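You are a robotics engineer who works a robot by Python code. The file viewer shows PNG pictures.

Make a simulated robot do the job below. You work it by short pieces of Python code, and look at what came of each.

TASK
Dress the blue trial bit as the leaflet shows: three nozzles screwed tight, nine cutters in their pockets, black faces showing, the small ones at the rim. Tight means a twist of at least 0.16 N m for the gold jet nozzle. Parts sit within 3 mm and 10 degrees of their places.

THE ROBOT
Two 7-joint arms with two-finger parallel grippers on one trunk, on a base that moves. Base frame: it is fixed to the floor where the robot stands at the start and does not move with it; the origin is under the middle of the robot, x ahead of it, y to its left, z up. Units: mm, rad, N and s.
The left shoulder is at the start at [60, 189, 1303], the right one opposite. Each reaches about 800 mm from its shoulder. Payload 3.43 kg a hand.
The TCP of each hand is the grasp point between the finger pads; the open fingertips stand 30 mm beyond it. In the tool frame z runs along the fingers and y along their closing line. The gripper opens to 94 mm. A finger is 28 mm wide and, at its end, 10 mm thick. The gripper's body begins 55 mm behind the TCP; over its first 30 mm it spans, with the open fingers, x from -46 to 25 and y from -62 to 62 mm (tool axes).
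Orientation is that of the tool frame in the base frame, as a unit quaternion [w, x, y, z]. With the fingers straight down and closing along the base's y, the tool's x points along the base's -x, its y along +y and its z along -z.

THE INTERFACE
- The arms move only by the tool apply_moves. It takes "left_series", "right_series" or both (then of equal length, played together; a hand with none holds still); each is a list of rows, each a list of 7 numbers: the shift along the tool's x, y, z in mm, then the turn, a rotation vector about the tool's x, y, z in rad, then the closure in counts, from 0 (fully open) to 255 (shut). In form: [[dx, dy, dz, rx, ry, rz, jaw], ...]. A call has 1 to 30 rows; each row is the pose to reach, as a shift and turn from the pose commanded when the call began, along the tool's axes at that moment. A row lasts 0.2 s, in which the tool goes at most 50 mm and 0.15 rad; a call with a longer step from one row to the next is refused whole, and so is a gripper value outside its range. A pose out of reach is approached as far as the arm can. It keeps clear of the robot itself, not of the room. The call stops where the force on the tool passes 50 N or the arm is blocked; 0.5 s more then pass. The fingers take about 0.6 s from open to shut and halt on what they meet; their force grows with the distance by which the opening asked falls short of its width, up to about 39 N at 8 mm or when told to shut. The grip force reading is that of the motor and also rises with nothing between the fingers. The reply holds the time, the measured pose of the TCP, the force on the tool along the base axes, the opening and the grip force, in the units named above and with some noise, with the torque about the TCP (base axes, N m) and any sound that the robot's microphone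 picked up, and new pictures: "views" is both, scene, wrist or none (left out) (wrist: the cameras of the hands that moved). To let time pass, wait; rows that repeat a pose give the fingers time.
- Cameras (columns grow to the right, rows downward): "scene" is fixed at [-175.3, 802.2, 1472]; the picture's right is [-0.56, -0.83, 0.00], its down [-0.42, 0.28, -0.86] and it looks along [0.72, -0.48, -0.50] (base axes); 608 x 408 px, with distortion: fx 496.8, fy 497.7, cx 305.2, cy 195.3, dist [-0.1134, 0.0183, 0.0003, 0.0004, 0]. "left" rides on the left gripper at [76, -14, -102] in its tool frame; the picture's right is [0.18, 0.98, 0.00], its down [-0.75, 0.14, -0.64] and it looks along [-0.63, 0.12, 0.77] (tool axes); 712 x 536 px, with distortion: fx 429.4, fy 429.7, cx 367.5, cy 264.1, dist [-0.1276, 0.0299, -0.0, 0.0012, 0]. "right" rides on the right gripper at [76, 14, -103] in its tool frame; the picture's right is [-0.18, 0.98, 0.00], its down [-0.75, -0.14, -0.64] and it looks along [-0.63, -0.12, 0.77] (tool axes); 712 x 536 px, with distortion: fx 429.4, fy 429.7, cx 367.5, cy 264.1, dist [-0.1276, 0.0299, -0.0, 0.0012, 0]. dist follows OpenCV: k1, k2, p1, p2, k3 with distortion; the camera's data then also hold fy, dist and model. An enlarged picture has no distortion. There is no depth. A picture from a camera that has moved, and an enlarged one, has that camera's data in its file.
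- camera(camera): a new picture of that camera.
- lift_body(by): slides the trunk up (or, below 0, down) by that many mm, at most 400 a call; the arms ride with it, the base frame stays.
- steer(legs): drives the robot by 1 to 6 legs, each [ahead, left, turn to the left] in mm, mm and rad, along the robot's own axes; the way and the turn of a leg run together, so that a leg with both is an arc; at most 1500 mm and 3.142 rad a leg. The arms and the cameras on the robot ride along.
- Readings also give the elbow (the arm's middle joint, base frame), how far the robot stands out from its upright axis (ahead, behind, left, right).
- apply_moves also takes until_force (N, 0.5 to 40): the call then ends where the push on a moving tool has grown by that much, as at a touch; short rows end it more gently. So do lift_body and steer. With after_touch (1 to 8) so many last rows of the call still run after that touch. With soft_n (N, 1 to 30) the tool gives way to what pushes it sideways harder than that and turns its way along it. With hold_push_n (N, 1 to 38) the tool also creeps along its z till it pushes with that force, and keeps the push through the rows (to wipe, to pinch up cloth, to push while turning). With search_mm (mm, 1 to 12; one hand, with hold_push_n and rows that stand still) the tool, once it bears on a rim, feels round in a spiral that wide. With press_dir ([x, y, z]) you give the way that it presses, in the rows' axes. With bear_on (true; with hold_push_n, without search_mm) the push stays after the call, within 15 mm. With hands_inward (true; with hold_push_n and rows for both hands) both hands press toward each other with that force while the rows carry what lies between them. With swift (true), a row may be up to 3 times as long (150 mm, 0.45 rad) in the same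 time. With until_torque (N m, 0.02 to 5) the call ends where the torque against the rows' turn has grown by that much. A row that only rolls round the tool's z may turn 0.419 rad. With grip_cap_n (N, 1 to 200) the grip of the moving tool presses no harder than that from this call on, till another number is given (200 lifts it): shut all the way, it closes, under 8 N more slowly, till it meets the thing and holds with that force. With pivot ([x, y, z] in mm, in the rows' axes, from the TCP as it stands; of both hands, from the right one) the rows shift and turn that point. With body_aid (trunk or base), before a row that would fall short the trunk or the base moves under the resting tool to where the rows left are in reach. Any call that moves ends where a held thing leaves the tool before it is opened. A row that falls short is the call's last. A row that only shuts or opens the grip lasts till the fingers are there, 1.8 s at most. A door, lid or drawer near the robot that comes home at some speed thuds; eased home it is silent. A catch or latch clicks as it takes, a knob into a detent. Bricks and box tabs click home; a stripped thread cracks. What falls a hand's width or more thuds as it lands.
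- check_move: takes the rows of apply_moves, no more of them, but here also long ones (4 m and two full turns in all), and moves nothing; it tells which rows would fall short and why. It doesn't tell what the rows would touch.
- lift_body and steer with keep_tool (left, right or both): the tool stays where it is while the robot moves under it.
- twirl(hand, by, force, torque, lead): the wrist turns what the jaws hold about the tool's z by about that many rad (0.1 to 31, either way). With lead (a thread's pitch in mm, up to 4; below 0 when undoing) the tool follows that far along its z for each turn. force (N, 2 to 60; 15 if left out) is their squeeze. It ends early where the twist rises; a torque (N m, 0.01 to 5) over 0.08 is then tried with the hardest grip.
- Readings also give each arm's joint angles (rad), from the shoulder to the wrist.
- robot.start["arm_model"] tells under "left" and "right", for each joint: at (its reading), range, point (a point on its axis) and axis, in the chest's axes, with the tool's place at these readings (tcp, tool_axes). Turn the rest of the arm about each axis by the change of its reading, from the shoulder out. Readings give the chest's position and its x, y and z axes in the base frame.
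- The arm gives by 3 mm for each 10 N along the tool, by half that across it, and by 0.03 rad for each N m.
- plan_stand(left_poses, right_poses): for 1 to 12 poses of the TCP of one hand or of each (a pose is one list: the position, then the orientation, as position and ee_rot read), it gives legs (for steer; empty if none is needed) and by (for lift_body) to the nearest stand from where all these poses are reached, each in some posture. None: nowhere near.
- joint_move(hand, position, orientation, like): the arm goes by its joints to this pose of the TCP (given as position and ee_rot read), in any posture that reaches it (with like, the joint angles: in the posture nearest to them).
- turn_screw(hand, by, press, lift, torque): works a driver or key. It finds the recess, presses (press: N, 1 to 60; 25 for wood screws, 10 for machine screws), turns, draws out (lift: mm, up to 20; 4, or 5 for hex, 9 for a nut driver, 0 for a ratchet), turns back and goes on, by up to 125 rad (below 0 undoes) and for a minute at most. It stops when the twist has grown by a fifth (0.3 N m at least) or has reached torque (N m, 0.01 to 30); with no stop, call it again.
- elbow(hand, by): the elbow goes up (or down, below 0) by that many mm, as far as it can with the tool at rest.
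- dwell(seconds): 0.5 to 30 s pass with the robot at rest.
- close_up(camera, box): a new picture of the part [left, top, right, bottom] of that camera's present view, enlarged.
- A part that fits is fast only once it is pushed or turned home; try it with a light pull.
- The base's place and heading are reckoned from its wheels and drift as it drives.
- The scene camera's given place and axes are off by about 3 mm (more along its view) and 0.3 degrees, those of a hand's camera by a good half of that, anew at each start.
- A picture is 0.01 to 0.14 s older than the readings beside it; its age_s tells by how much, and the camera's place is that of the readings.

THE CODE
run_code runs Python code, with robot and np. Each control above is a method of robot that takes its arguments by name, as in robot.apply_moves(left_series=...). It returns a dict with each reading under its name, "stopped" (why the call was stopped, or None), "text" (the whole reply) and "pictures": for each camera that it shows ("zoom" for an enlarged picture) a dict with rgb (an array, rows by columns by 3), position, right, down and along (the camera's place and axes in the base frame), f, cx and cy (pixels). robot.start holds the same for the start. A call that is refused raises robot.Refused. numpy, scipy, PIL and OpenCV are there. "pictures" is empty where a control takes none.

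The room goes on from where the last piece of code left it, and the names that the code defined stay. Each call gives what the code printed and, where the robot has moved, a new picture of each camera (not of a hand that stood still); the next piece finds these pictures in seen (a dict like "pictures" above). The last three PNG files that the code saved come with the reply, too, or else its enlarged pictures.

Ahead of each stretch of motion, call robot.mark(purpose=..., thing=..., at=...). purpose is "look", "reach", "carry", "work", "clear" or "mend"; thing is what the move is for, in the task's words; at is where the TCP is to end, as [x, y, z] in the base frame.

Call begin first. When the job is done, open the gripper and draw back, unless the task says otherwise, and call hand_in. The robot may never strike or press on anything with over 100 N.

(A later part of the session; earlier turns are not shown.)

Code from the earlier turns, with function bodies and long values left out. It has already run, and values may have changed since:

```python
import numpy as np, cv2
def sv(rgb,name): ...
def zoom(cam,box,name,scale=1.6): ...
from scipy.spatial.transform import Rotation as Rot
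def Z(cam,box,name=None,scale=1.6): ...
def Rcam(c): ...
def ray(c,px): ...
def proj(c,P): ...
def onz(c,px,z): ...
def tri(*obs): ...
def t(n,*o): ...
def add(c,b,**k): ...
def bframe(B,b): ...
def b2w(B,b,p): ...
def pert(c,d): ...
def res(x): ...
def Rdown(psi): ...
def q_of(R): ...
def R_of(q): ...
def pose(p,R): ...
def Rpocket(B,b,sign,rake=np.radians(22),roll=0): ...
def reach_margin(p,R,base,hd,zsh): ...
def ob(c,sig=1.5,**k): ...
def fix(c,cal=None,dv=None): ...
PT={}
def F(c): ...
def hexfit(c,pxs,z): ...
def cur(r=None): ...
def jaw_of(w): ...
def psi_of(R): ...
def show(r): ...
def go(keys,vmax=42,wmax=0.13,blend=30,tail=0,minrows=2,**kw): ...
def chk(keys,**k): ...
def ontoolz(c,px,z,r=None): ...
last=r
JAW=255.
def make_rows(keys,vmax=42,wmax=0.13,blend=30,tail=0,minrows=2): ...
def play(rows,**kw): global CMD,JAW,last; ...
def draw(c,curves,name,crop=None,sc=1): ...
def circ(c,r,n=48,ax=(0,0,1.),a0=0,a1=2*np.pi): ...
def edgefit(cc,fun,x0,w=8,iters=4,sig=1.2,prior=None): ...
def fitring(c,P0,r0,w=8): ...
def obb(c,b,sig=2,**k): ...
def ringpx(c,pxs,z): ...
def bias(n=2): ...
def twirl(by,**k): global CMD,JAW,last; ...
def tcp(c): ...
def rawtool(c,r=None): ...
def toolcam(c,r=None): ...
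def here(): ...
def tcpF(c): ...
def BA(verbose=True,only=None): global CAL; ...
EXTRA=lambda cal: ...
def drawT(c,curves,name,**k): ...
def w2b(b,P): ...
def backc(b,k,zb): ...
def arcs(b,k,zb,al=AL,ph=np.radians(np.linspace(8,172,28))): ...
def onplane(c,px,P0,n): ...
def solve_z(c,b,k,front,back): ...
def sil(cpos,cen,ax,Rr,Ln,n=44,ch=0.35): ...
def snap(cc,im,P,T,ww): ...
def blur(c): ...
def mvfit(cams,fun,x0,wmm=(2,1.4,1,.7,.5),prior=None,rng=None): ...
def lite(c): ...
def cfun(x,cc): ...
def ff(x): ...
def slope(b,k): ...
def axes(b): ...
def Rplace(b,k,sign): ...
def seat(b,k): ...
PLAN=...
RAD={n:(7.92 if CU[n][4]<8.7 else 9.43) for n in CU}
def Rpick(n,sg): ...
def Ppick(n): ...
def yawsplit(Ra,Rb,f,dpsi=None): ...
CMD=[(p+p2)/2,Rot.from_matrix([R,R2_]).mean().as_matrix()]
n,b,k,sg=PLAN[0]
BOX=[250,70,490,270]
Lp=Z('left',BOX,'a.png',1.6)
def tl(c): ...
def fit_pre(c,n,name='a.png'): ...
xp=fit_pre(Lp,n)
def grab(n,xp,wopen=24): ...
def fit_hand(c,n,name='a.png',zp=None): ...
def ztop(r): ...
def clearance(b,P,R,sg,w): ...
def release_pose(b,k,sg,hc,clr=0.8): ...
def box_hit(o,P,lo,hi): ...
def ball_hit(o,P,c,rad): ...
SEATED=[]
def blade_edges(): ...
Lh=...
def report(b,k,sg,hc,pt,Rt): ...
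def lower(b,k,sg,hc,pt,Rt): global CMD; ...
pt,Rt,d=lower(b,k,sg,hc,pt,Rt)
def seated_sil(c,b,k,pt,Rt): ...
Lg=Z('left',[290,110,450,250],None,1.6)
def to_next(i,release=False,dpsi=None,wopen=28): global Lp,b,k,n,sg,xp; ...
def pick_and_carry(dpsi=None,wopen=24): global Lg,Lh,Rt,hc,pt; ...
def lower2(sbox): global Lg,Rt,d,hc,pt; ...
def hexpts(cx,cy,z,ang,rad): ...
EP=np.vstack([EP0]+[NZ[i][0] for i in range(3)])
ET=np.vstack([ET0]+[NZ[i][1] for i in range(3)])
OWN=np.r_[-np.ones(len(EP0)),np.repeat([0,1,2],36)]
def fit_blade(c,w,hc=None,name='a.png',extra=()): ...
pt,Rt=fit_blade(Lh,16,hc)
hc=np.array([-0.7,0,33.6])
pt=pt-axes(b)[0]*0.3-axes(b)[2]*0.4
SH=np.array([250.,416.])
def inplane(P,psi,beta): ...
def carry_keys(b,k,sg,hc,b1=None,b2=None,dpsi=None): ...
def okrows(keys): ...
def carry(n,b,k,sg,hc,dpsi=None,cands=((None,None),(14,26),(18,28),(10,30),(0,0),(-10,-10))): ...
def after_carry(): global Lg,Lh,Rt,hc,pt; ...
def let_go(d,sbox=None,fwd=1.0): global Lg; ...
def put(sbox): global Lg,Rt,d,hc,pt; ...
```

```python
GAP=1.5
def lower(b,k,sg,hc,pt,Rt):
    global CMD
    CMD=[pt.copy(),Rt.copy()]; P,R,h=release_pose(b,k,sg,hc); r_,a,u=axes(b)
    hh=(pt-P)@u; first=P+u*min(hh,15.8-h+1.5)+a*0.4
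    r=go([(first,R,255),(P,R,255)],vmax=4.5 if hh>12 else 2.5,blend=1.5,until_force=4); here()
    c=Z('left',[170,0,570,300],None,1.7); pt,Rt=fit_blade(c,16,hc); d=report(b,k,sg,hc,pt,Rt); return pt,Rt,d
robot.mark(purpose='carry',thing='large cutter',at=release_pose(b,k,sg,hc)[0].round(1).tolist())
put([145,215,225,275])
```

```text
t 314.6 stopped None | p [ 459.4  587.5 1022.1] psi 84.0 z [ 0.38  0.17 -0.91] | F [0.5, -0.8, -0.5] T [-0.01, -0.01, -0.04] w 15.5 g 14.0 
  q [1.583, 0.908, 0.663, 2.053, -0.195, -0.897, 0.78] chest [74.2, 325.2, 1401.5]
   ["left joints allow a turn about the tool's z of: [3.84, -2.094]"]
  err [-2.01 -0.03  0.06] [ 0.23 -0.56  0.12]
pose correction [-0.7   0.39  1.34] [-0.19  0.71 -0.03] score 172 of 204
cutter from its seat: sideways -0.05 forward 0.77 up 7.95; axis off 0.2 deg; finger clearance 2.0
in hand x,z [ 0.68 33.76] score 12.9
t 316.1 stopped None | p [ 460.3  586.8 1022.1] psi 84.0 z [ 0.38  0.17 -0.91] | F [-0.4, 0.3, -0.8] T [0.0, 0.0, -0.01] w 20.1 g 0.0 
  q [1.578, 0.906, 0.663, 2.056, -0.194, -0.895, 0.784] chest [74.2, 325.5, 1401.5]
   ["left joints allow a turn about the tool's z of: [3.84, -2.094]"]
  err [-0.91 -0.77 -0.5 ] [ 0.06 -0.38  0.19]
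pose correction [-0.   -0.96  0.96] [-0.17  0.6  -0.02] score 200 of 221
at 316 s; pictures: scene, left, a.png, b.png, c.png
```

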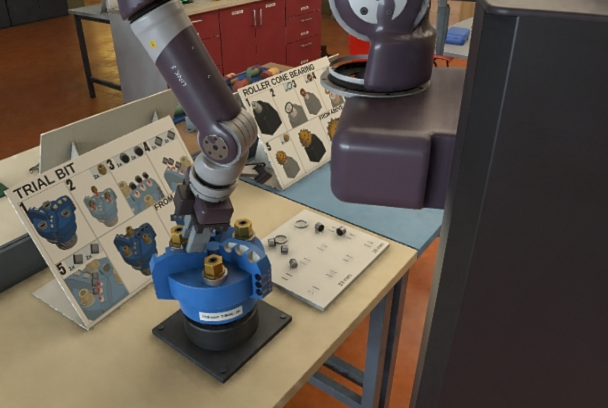

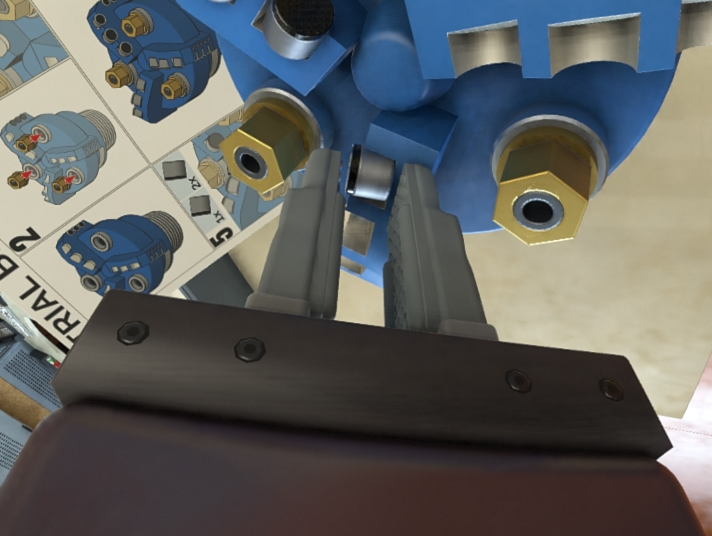

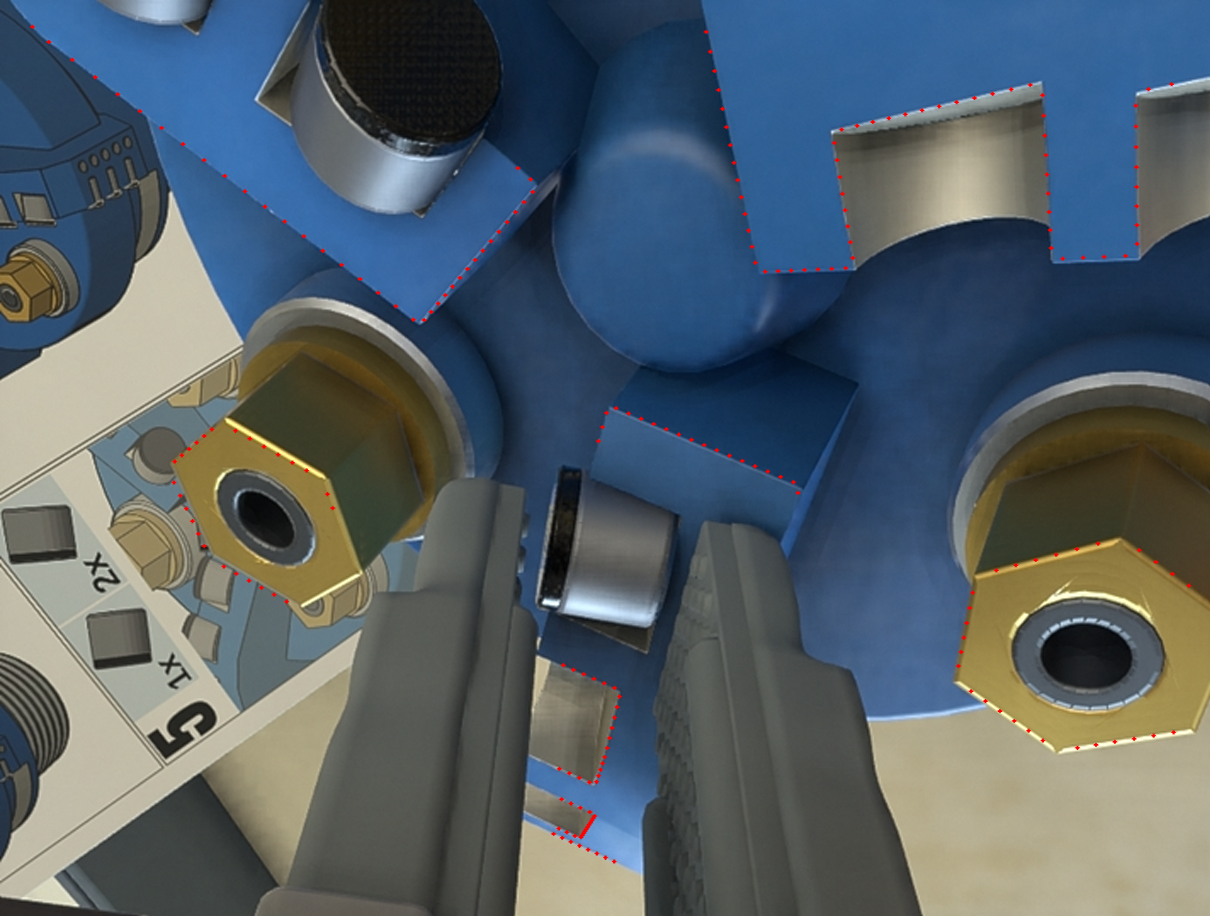

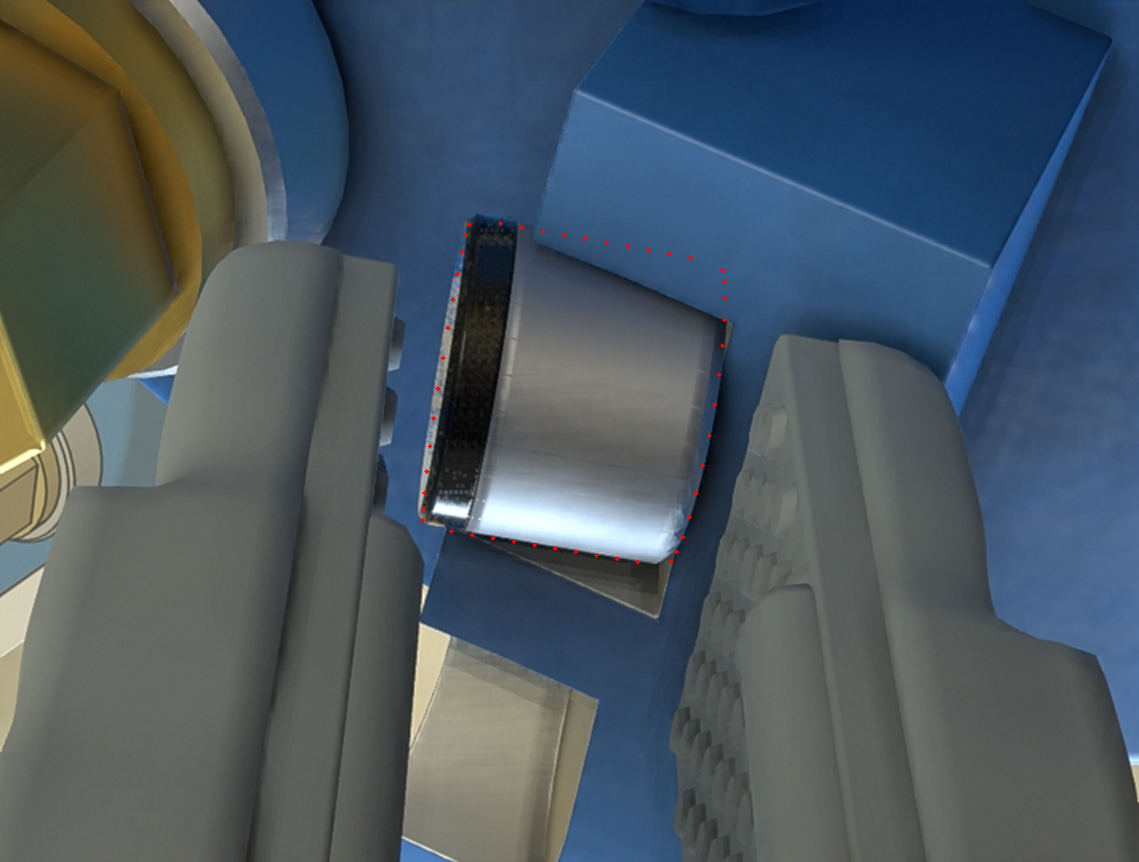

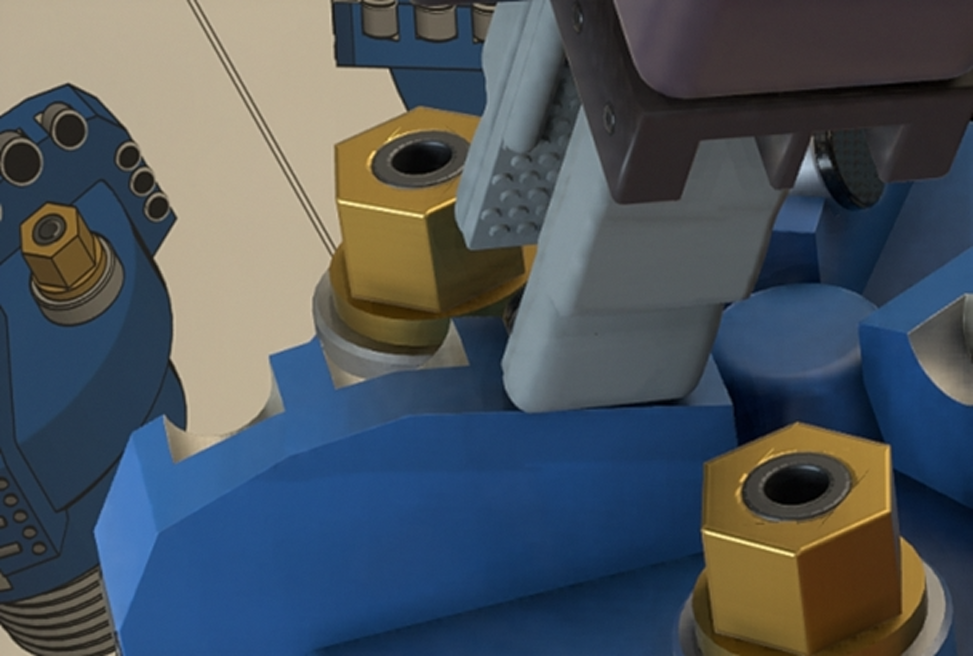

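```python
def to_next(i,dpsi=None,wopen=28):
    global n,b,k,sg,xp,Lp
    u=axes(b)[2]; p0,R0=CMD
    n2,b2,k2,sg2=PLAN[i]; Rp=Rpick(n2,sg2); Pp=Ppick(n2); pre=Pp+[0,0,22]
    top=p0+u*30+[0,0,10]; top[2]=max(top[2],1060)
    f=np.clip((top[1]-410)/(top[1]-pre[1]),0,.85); mid=np.array([*(top[:2]+f*(pre[:2]-top[:2])),1055])
    pa=psi_of(R0); dd=(psi_of(Rp)-pa) if dpsi is None else dpsi
    for beta in (10,18,0,None):
        Rm=yawsplit(R0,Rp,.55,dpsi) if beta is None else inplane(mid,pa+.55*dd,beta)
        keys=[(p0+u*14,R0,JAW),(top,R0,jaw_of(24)),(mid,Rm,jaw_of(wopen)),(pre+[0,0,80],Rp,jaw_of(wopen)),(pre,Rp,jaw_of(wopen))]
        rows=make_rows(keys,blend=20); t_=robot.check_move(left_series=rows)['text']; print(beta,len(rows),t_)
        if t_.startswith('every row'): break
    else: return
    n,b,k,sg=PLAN[i]
    robot.mark(purpose='reach',thing=('large' if RAD[n]>9 else 'small')+' cutter',at=Pp.round(1).tolist())
    play(rows); here()
    Lp=Z('left',BOX,None,1.6); xp=fit_pre(Lp,n)
to_next(4)
Sg=Z('scene',[145,205,245,275],'c.png',1.6)
```

```text
10 19 every row is in reach
t 320.8 stopped None | p [634.  353.4 857.8] psi -23.3 z [ 0.01 -0.   -1.  ] | F [-0.1, 0.4, 0.0] T [0.0, 0.01, -0.01] w 27.5 g 0.0 
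  q [0.621, 1.703, 0.016, 1.265, -0.014, 0.147, -0.23] chest [75.7, 323.0, 1403.0]
   ["left joints allow a turn about the tool's z of: [2.793, -3.316]"]
  err [ 2.78 -0.1   1.04] [-0.01 -0.58  0.51]
predicted [ 3.06 -2.26 56.94] fitted [ 2.72 -1.12 56.35] turn -0.7 L 15.59 score 47
at 321 s; pictures: scene, left, a.png, c.png
```

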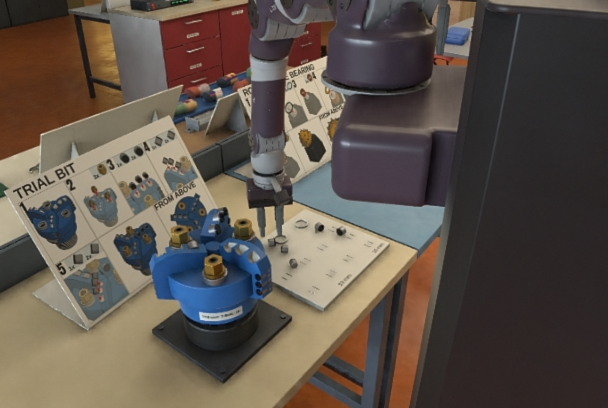

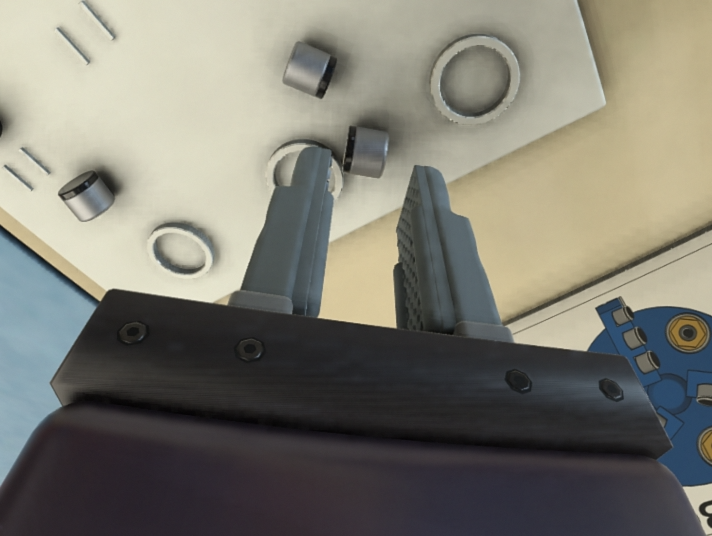

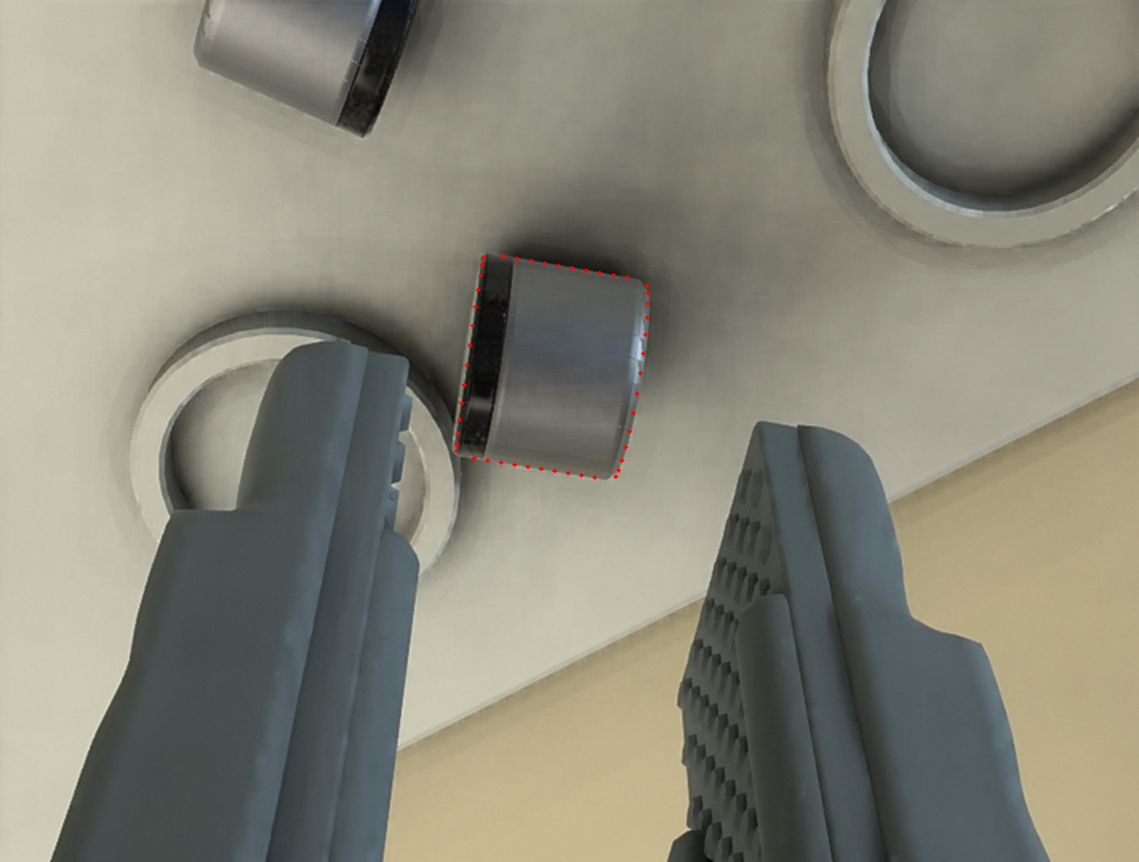

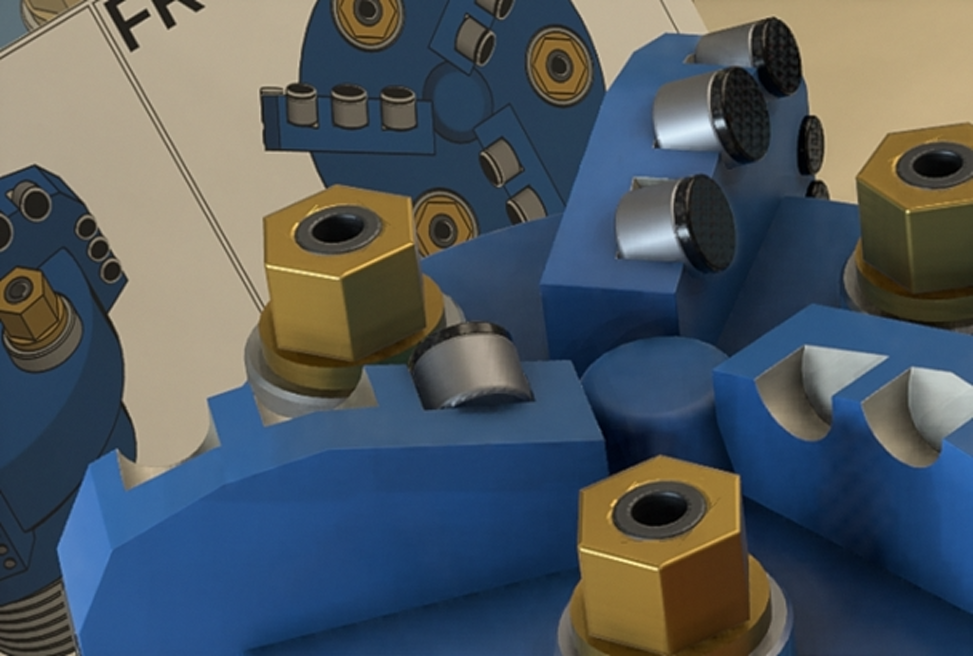

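```python
pick_and_carry()
```

```text
t 323.4 stopped None | p [630.8 353.9 834.4] psi -22.7 z [ 0.01  0.   -1.  ] | F [-0.3, -0.3, 1.4] T [0.0, 0.04, 0.01] w 15.3 g 14.3 
  q [0.621, 1.785, 0.003, 1.176, -0.028, 0.168, -0.209] chest [75.8, 323.1, 1403.0]
   ["left joints allow a turn about the tool's z of: [2.793, -3.142]"]
  err [ 2.51  0.33 -0.44] [ 0.16 -0.38  0.35]
depth by pose 35.030766143878054
in hand x,z [-0.2  34.09] score 14.1
None None True
release [ 467.16  618.3  1029.4 ] drop 7.4
t 327.5 stopped None | p [ 459.7  619.9 1045. ] psi 81.0 z [ 0.36  0.02 -0.93] | F [-0.1, -0.5, 0.2] T [0.0, 0.02, 0.01] w 15.3 g 15.1 
  q [1.761, 0.431, 1.164, 1.616, -0.794, -0.417, 1.206] chest [75.5, 326.0, 1405.1]
   ["left joints allow a turn about the tool's z of: [4.712, -2.094]"]
  err [-1.42  0.42 -1.31] [ 0.09 -0.7   0.37]
in hand x,z [-0.11 33.99] score 14.1
pose correction [ 0.09  0.63 -0.54] [-0.98  0.14  0.26] score 92 of 110
cutter from its seat: sideways 1.71 forward 0.03 up 26.04; axis off 1.1 deg; finger clearance 20.8
at 327 s; pictures: scene, left, c.png, b.png, a.png
```

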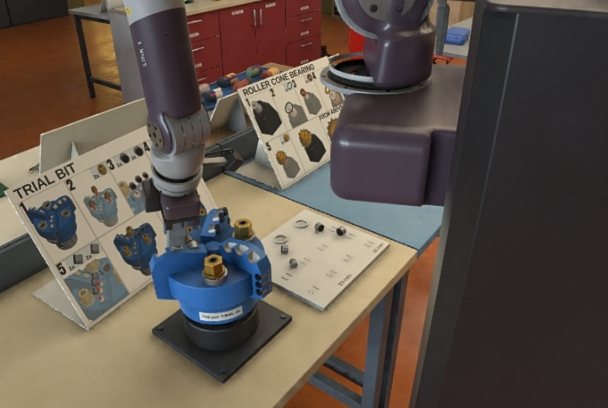

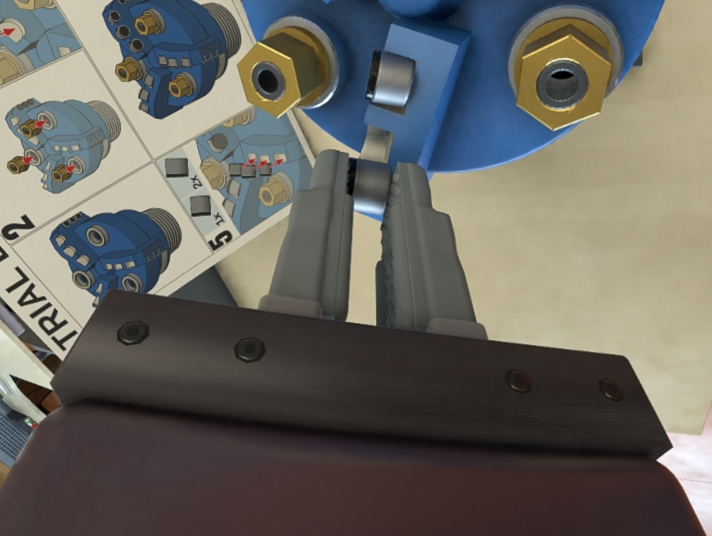

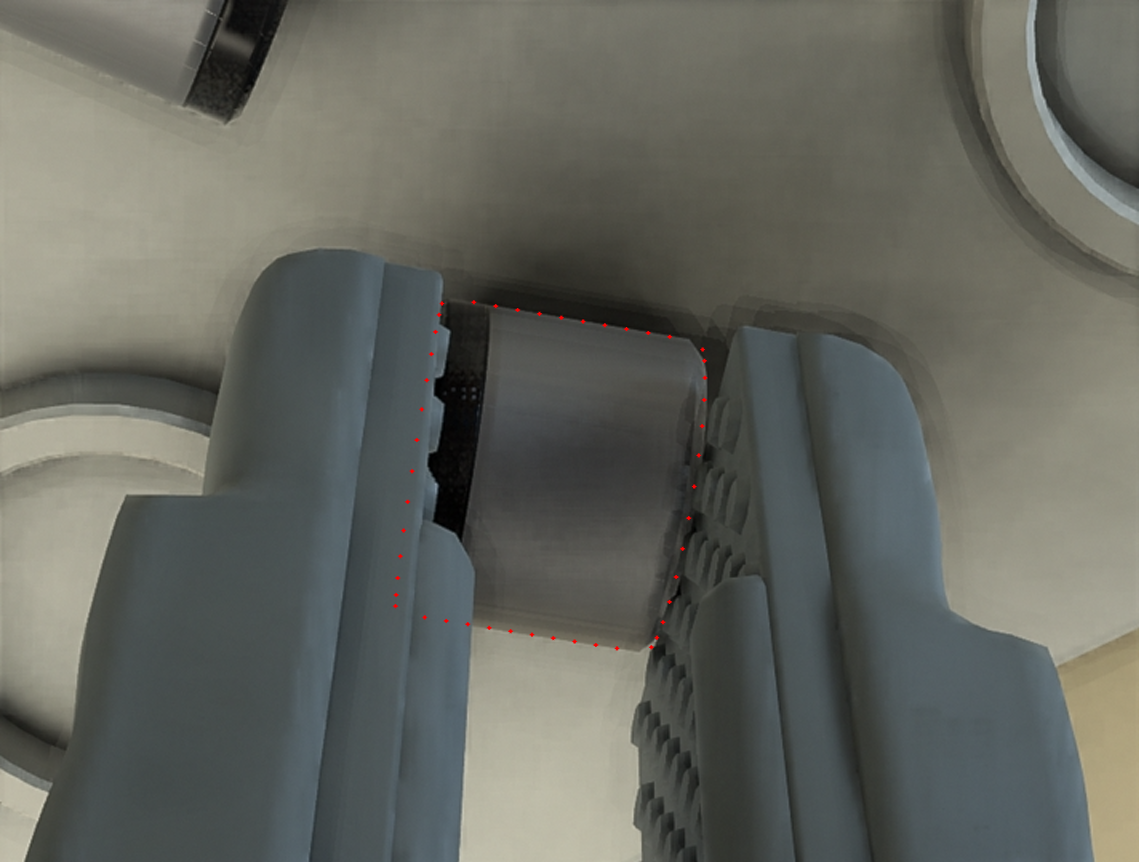

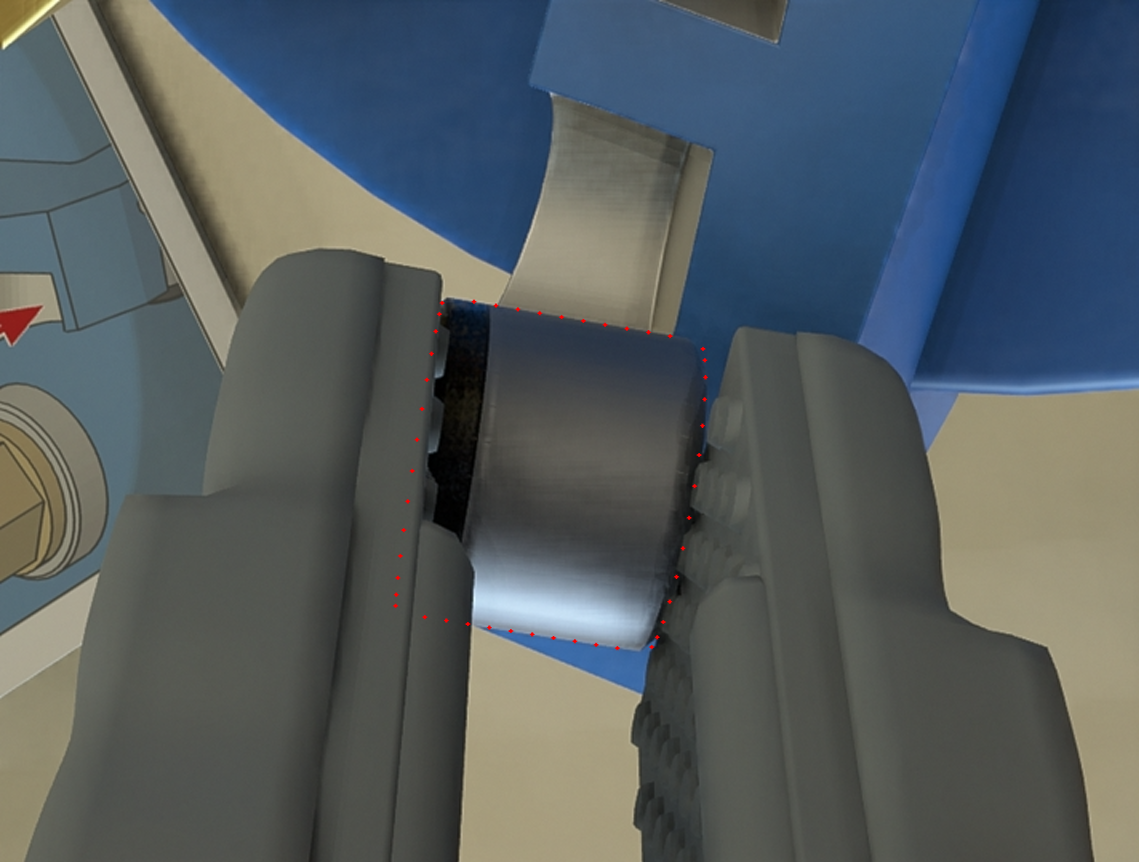

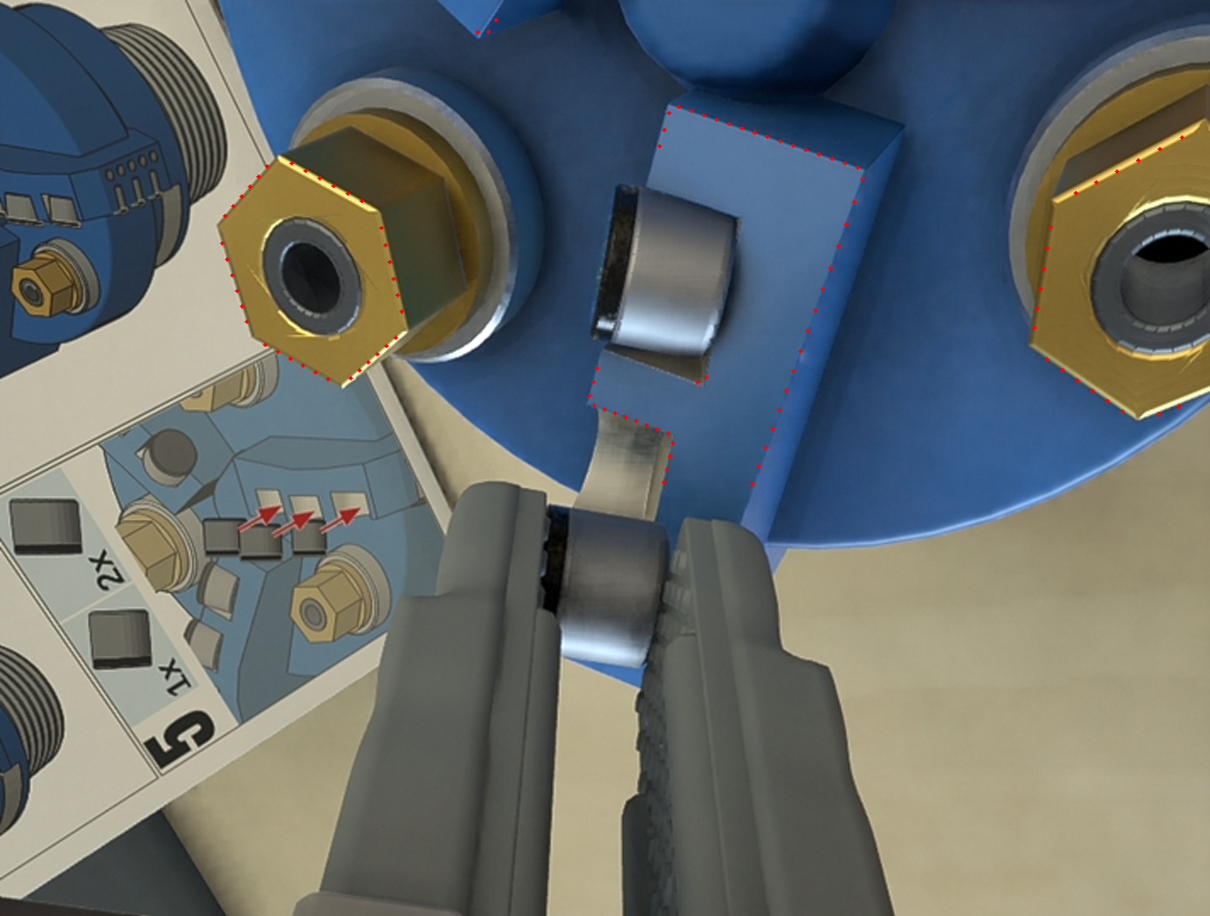

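```python
put([135,215,215,275])
```

```text
t 329.5 stopped None | p [ 466.8  615.8 1027.2] psi 80.4 z [ 0.35  0.03 -0.94] | F [-0.5, 0.6, -0.3] T [-0.02, 0.0, 0.04] w 15.3 g 14.9 
  q [1.712, 0.476, 1.208, 1.534, -0.709, -0.415, 1.157] chest [75.0, 326.3, 1405.1]
   ["left joints allow a turn about the tool's z of: [4.712, -2.094]"]
  err [-0.38 -2.59 -2.2 ] [ 0.93  0.07 -0.2 ]
pose correction [-0.12 -0.44 -0.49] [ 0.09 -0.08 -0.12] score 92 of 104
cutter from its seat: sideways -1.06 forward 1.40 up 6.64; axis off 0.6 deg; finger clearance 0.7
in hand x,z [-0.09 33.93] score 12.2
t 330.7 stopped None | p [ 465.7  616.7 1029. ] psi 80.5 z [ 0.35  0.03 -0.94] | F [-0.8, -0.3, -1.0] T [-0.01, 0.0, 0.02] w 20.3 g 0.0 
  q [1.714, 0.476, 1.201, 1.538, -0.716, -0.412, 1.162] chest [74.4, 324.9, 1404.6]
   ["left joints allow a turn about the tool's z of: [4.712, -2.094]"]
  err [-1.44 -2.57 -0.97] [ 0.91  0.05 -0.13]
pose correction [ 1.01 -0.64 -0.23] [ 0.03 -0.08 -0.  ] score 100 of 118
at 331 s; pictures: scene, left, a.png, b.png, c.png
```

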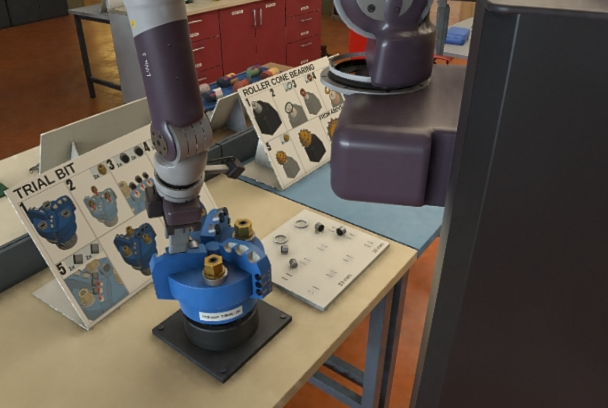

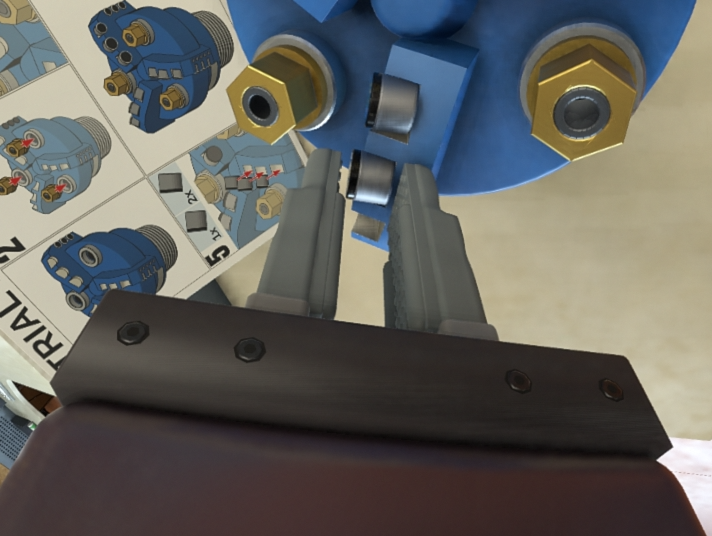

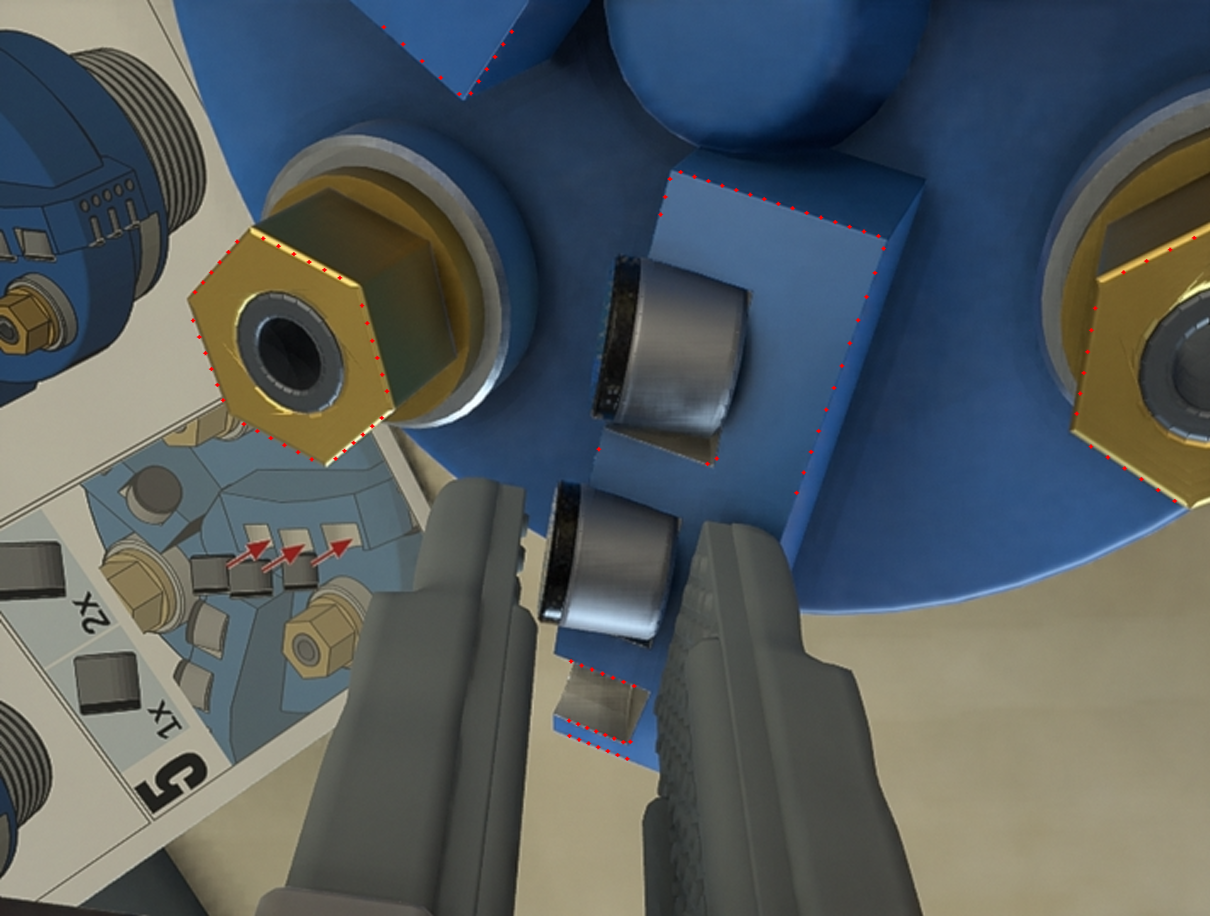

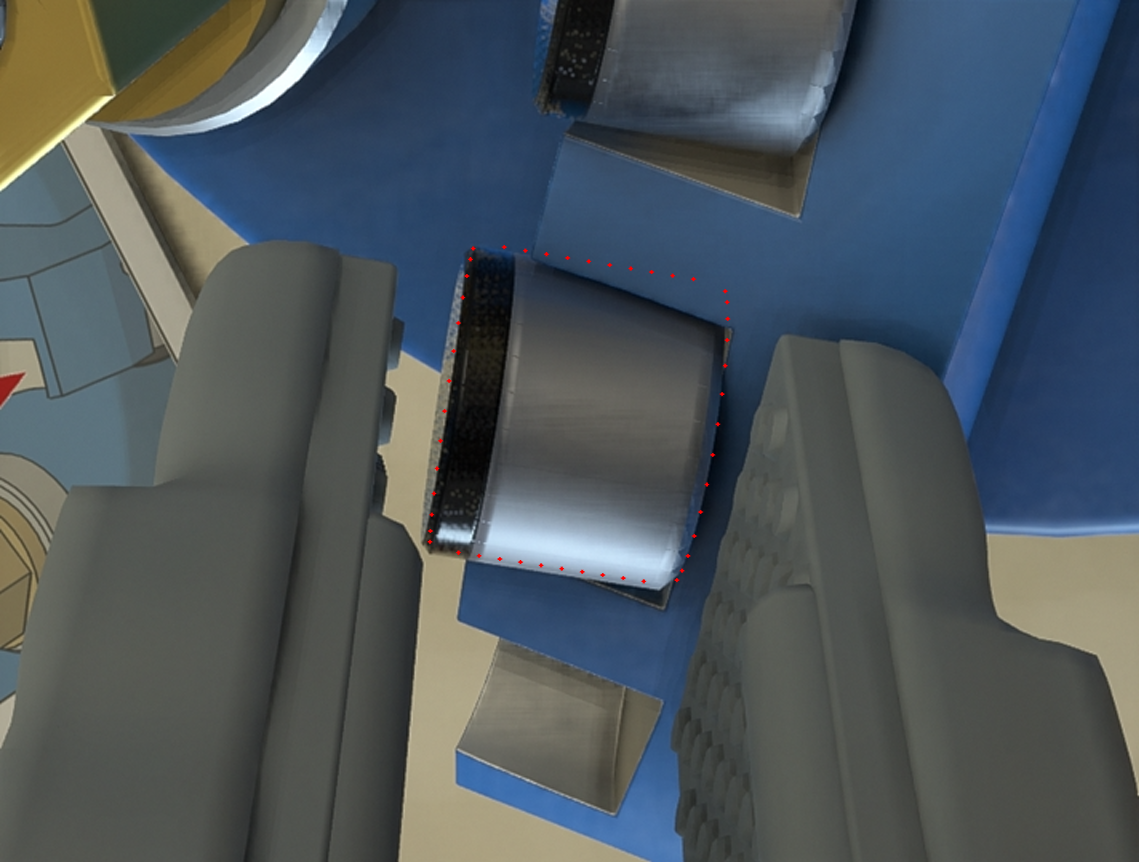

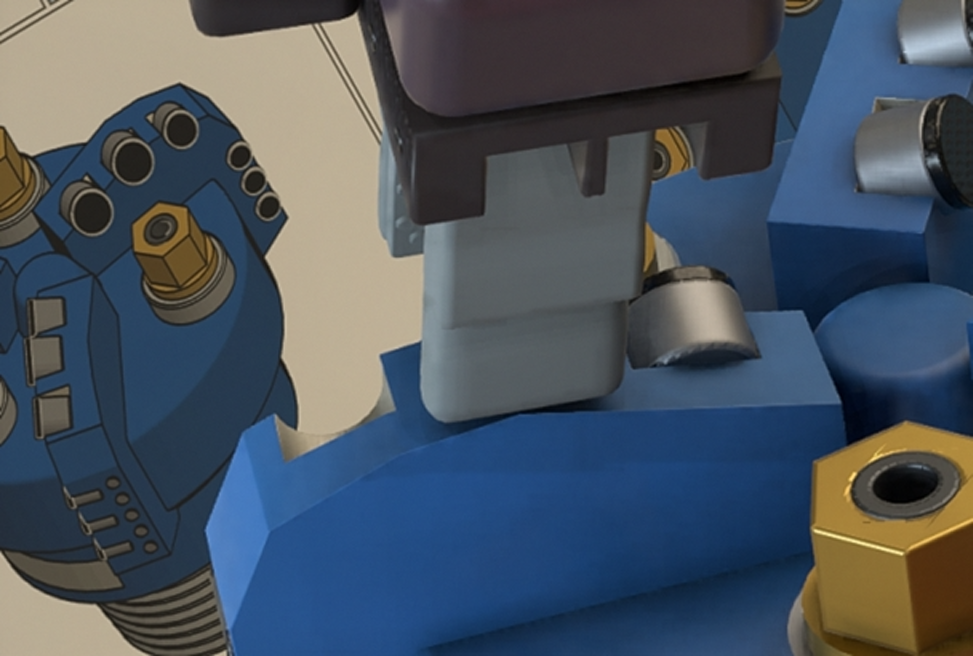

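```python
def fit_blade(c,w,hc=None,name='a.png',extra=()):
    p,R=tcp(c); tc,im=tl(c); o=tc['position']; Q=(EP-p)@R
    occ=box_hit(o,Q,[-47,-66,-120],[27.5,66,-53])
    for s_ in (1,-1):
        ys=sorted([s_*(w/2-3),s_*(w/2+13)]); occ|=box_hit(o,Q,[-16.5,ys[0],-60],[16.5,ys[1],33])
        ys=sorted([s_*(w/2-4),s_*(w/2+20)]); occ|=box_hit(o,Q,[-17,ys[0],-60],[17,ys[1],15])
    if hc is not None: occ|=ball_hit(o,Q,hc,14)
    for bk in SEATED: occ|=ball_hit(o,Q,R.T@(seat(*bk)-p),14)
    for bb in range(3):
        for zz in (975,985): occ|=ball_hit(o,Q,R.T@(np.r_[PT[f'H{bb}'][:2],zz]-p),20)&(OWN!=bb)
    px=proj(tc,Q); H,W=im.shape[:2]; ok=~occ&(px[:,0]>15)&(px[:,0]<W-15)&(px[:,1]>15)&(px[:,1]<H-15)&((Q-o)@tc['along']>30)
    def ps(x): return p+x[:3],Rot.from_rotvec(np.tanh(x[3:])/300).as_matrix()@R
    def fun(x,cc):
        p2,R2=ps(x); return (EP[ok]-p2)@R2,ET[ok]@R2
    best=None
    for d0 in ([0,0,0],[1,0,0],[-1,0,0],[0,1,0],[0,-1,0]):
        x,e=mvfit([(tc,im)],fun,np.r_[d0,0,0,0.],wmm=(2,1.3,.8,.5),prior=lambda x:x/[1,1,.7,.6,.6,.6])
        P,T=fun(x,tc); tg,nn,wt=snap(tc,im,P,T,3); sc=(wt*(np.linalg.norm(tg-proj(tc,P),axis=1)<1.6)).sum()
        if best is None or sc>best[0]: best=(sc,x)
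    sc,x=best; print('pose correction',x[:3],np.degrees(np.tanh(x[3:])/300),'score %.0f of %d'%(sc,ok.sum()))
    p2,R2=ps(x); drawT(c,[fun(x,tc)[0]]+list(extra),name); return p2,R2
CMD=list(here()); DEP=5.7
to_next(5)
Sg=Z('scene',[145,205,245,275],'c.png',1.6)
```

```text
10 13 every row is in reach
t 334.4 stopped None | p [540.9 351.4 853.3] psi 73.3 z [ 0.  0. -1.] | F [-0.3, -0.6, 0.5] T [0.0, 0.0, -0.02] w 28.3 g 0.1 
  q [0.565, 1.286, 0.864, 1.002, 0.143, -0.017, 1.354] chest [75.0, 324.7, 1400.5]
   ["left joints allow a turn about the tool's z of: [6.283, -4.363]"]
  err [-0.38 -1.19 -0.74] [ 0.14 -0.18  0.06]
predicted [ 0.52  1.04 54.88] fitted [-0.39  1.4  53.93] turn 1.1 L 15.07 score 42
at 334 s; pictures: scene, left, a.png, c.png
```

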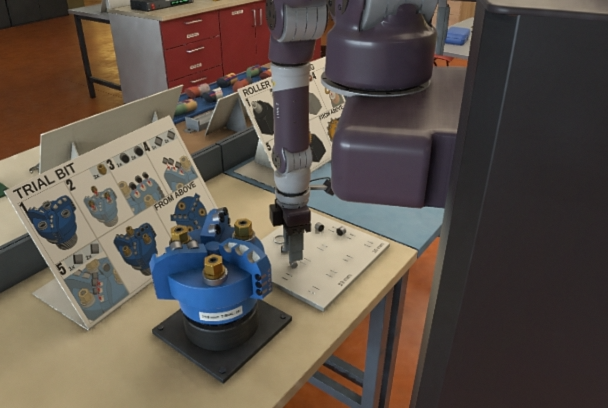

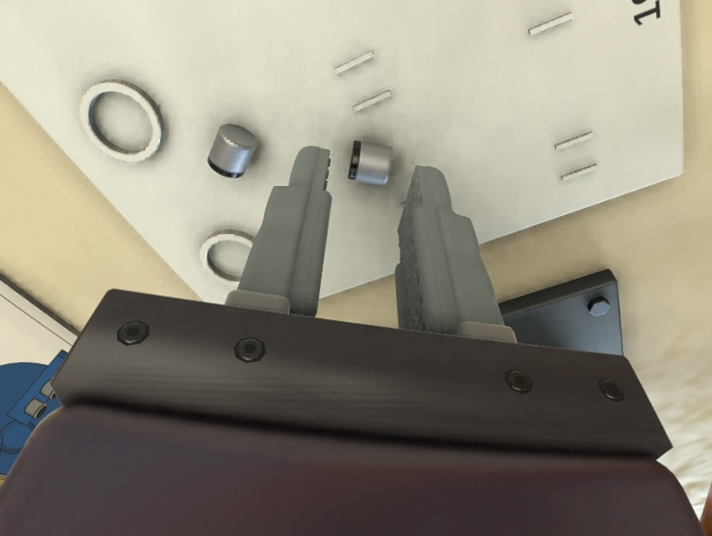

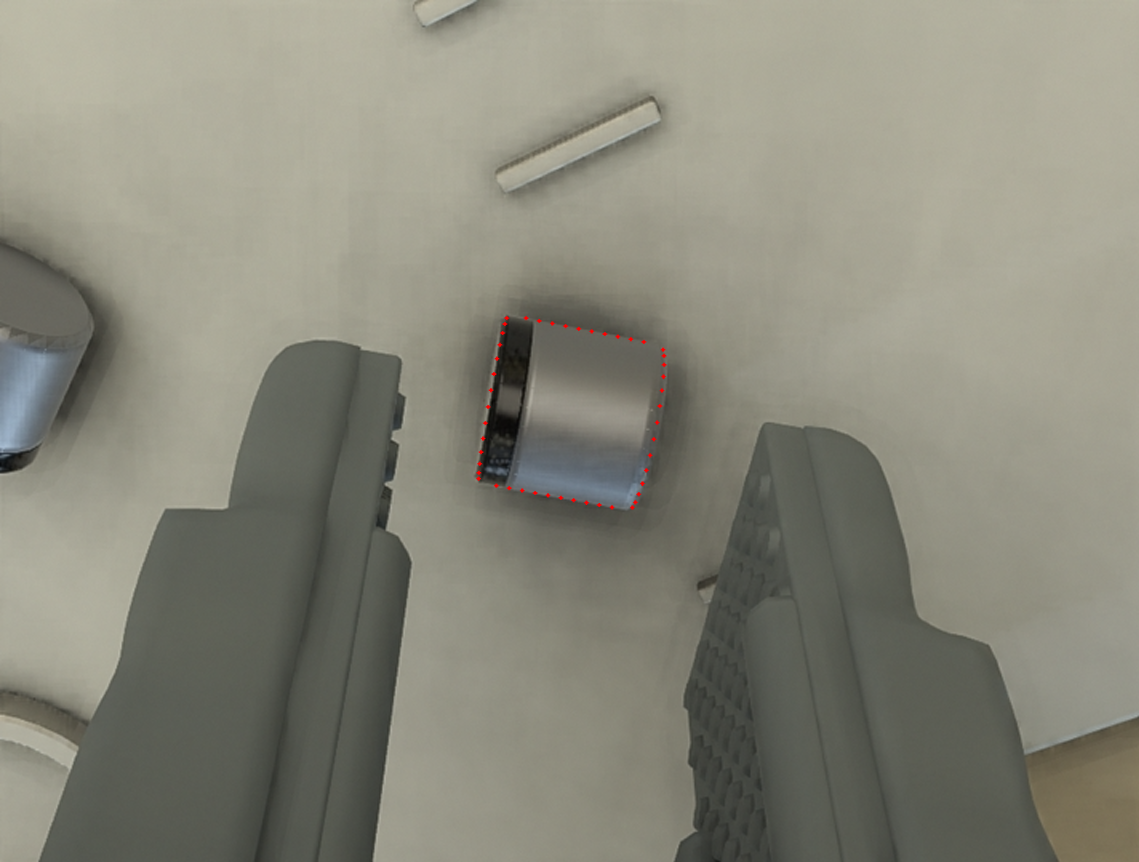

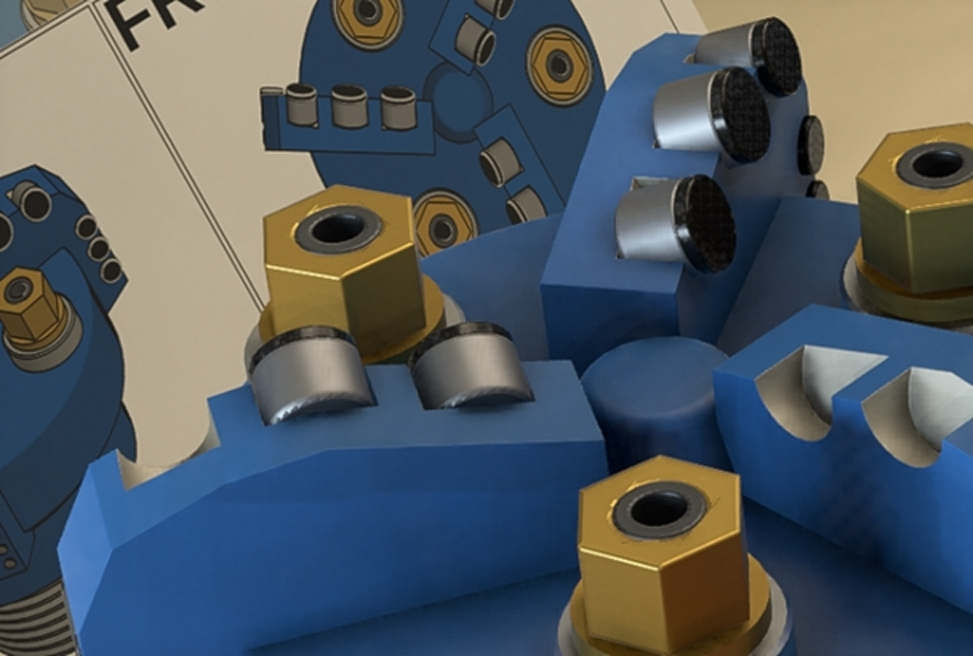

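```python
xp[2]+=0.4; xp[0]-=0.2
pick_and_carry()
```

```text
t 336.3 stopped None | p [540.2 352.  833.6] psi 71.9 z [ 0.  0. -1.] | F [0.0, -0.6, -0.3] T [0.0, 0.0, -0.02] w 15.5 g 13.2 
  q [0.571, 1.361, 0.878, 0.887, 0.133, 0.014, 1.335] chest [75.1, 324.8, 1400.5]
   ["left joints allow a turn about the tool's z of: [6.283, -4.363]"]
  err [ 0.09 -1.56  0.67] [-0.   -0.   -0.26]
depth by pose 34.493747693383966
in hand x,z [ 0.26 33.7 ] score 15.1
None None True
release [ 475.53  657.68 1023.28] drop 7.2
t 340.4 stopped None | p [ 472.3  657.1 1040.3] psi 72.2 z [ 0.25 -0.39 -0.89] | F [0.2, -0.7, -0.8] T [0.01, 0.0, 0.01] w 15.2 g 15.2 
  q [1.868, 0.548, 1.33, 0.864, 0.637, 0.75, -0.312] chest [75.0, 326.4, 1403.6]
   ["left joints allow a turn about the tool's z of: [2.793, -3.665]"]
  err [ 2.81 -1.76  0.1 ] [0.01 0.04 0.06]
in hand x,z [ 0.19 33.7 ] score 13.8
pose correction [-0.07  1.04  0.17] [ 0.12 -0.12 -0.03] score 84 of 91
cutter from its seat: sideways 0.46 forward 4.69 up 25.12; axis off 0.1 deg; finger clearance 20.3
at 340 s; pictures: scene, left, c.png, b.png, a.png
```

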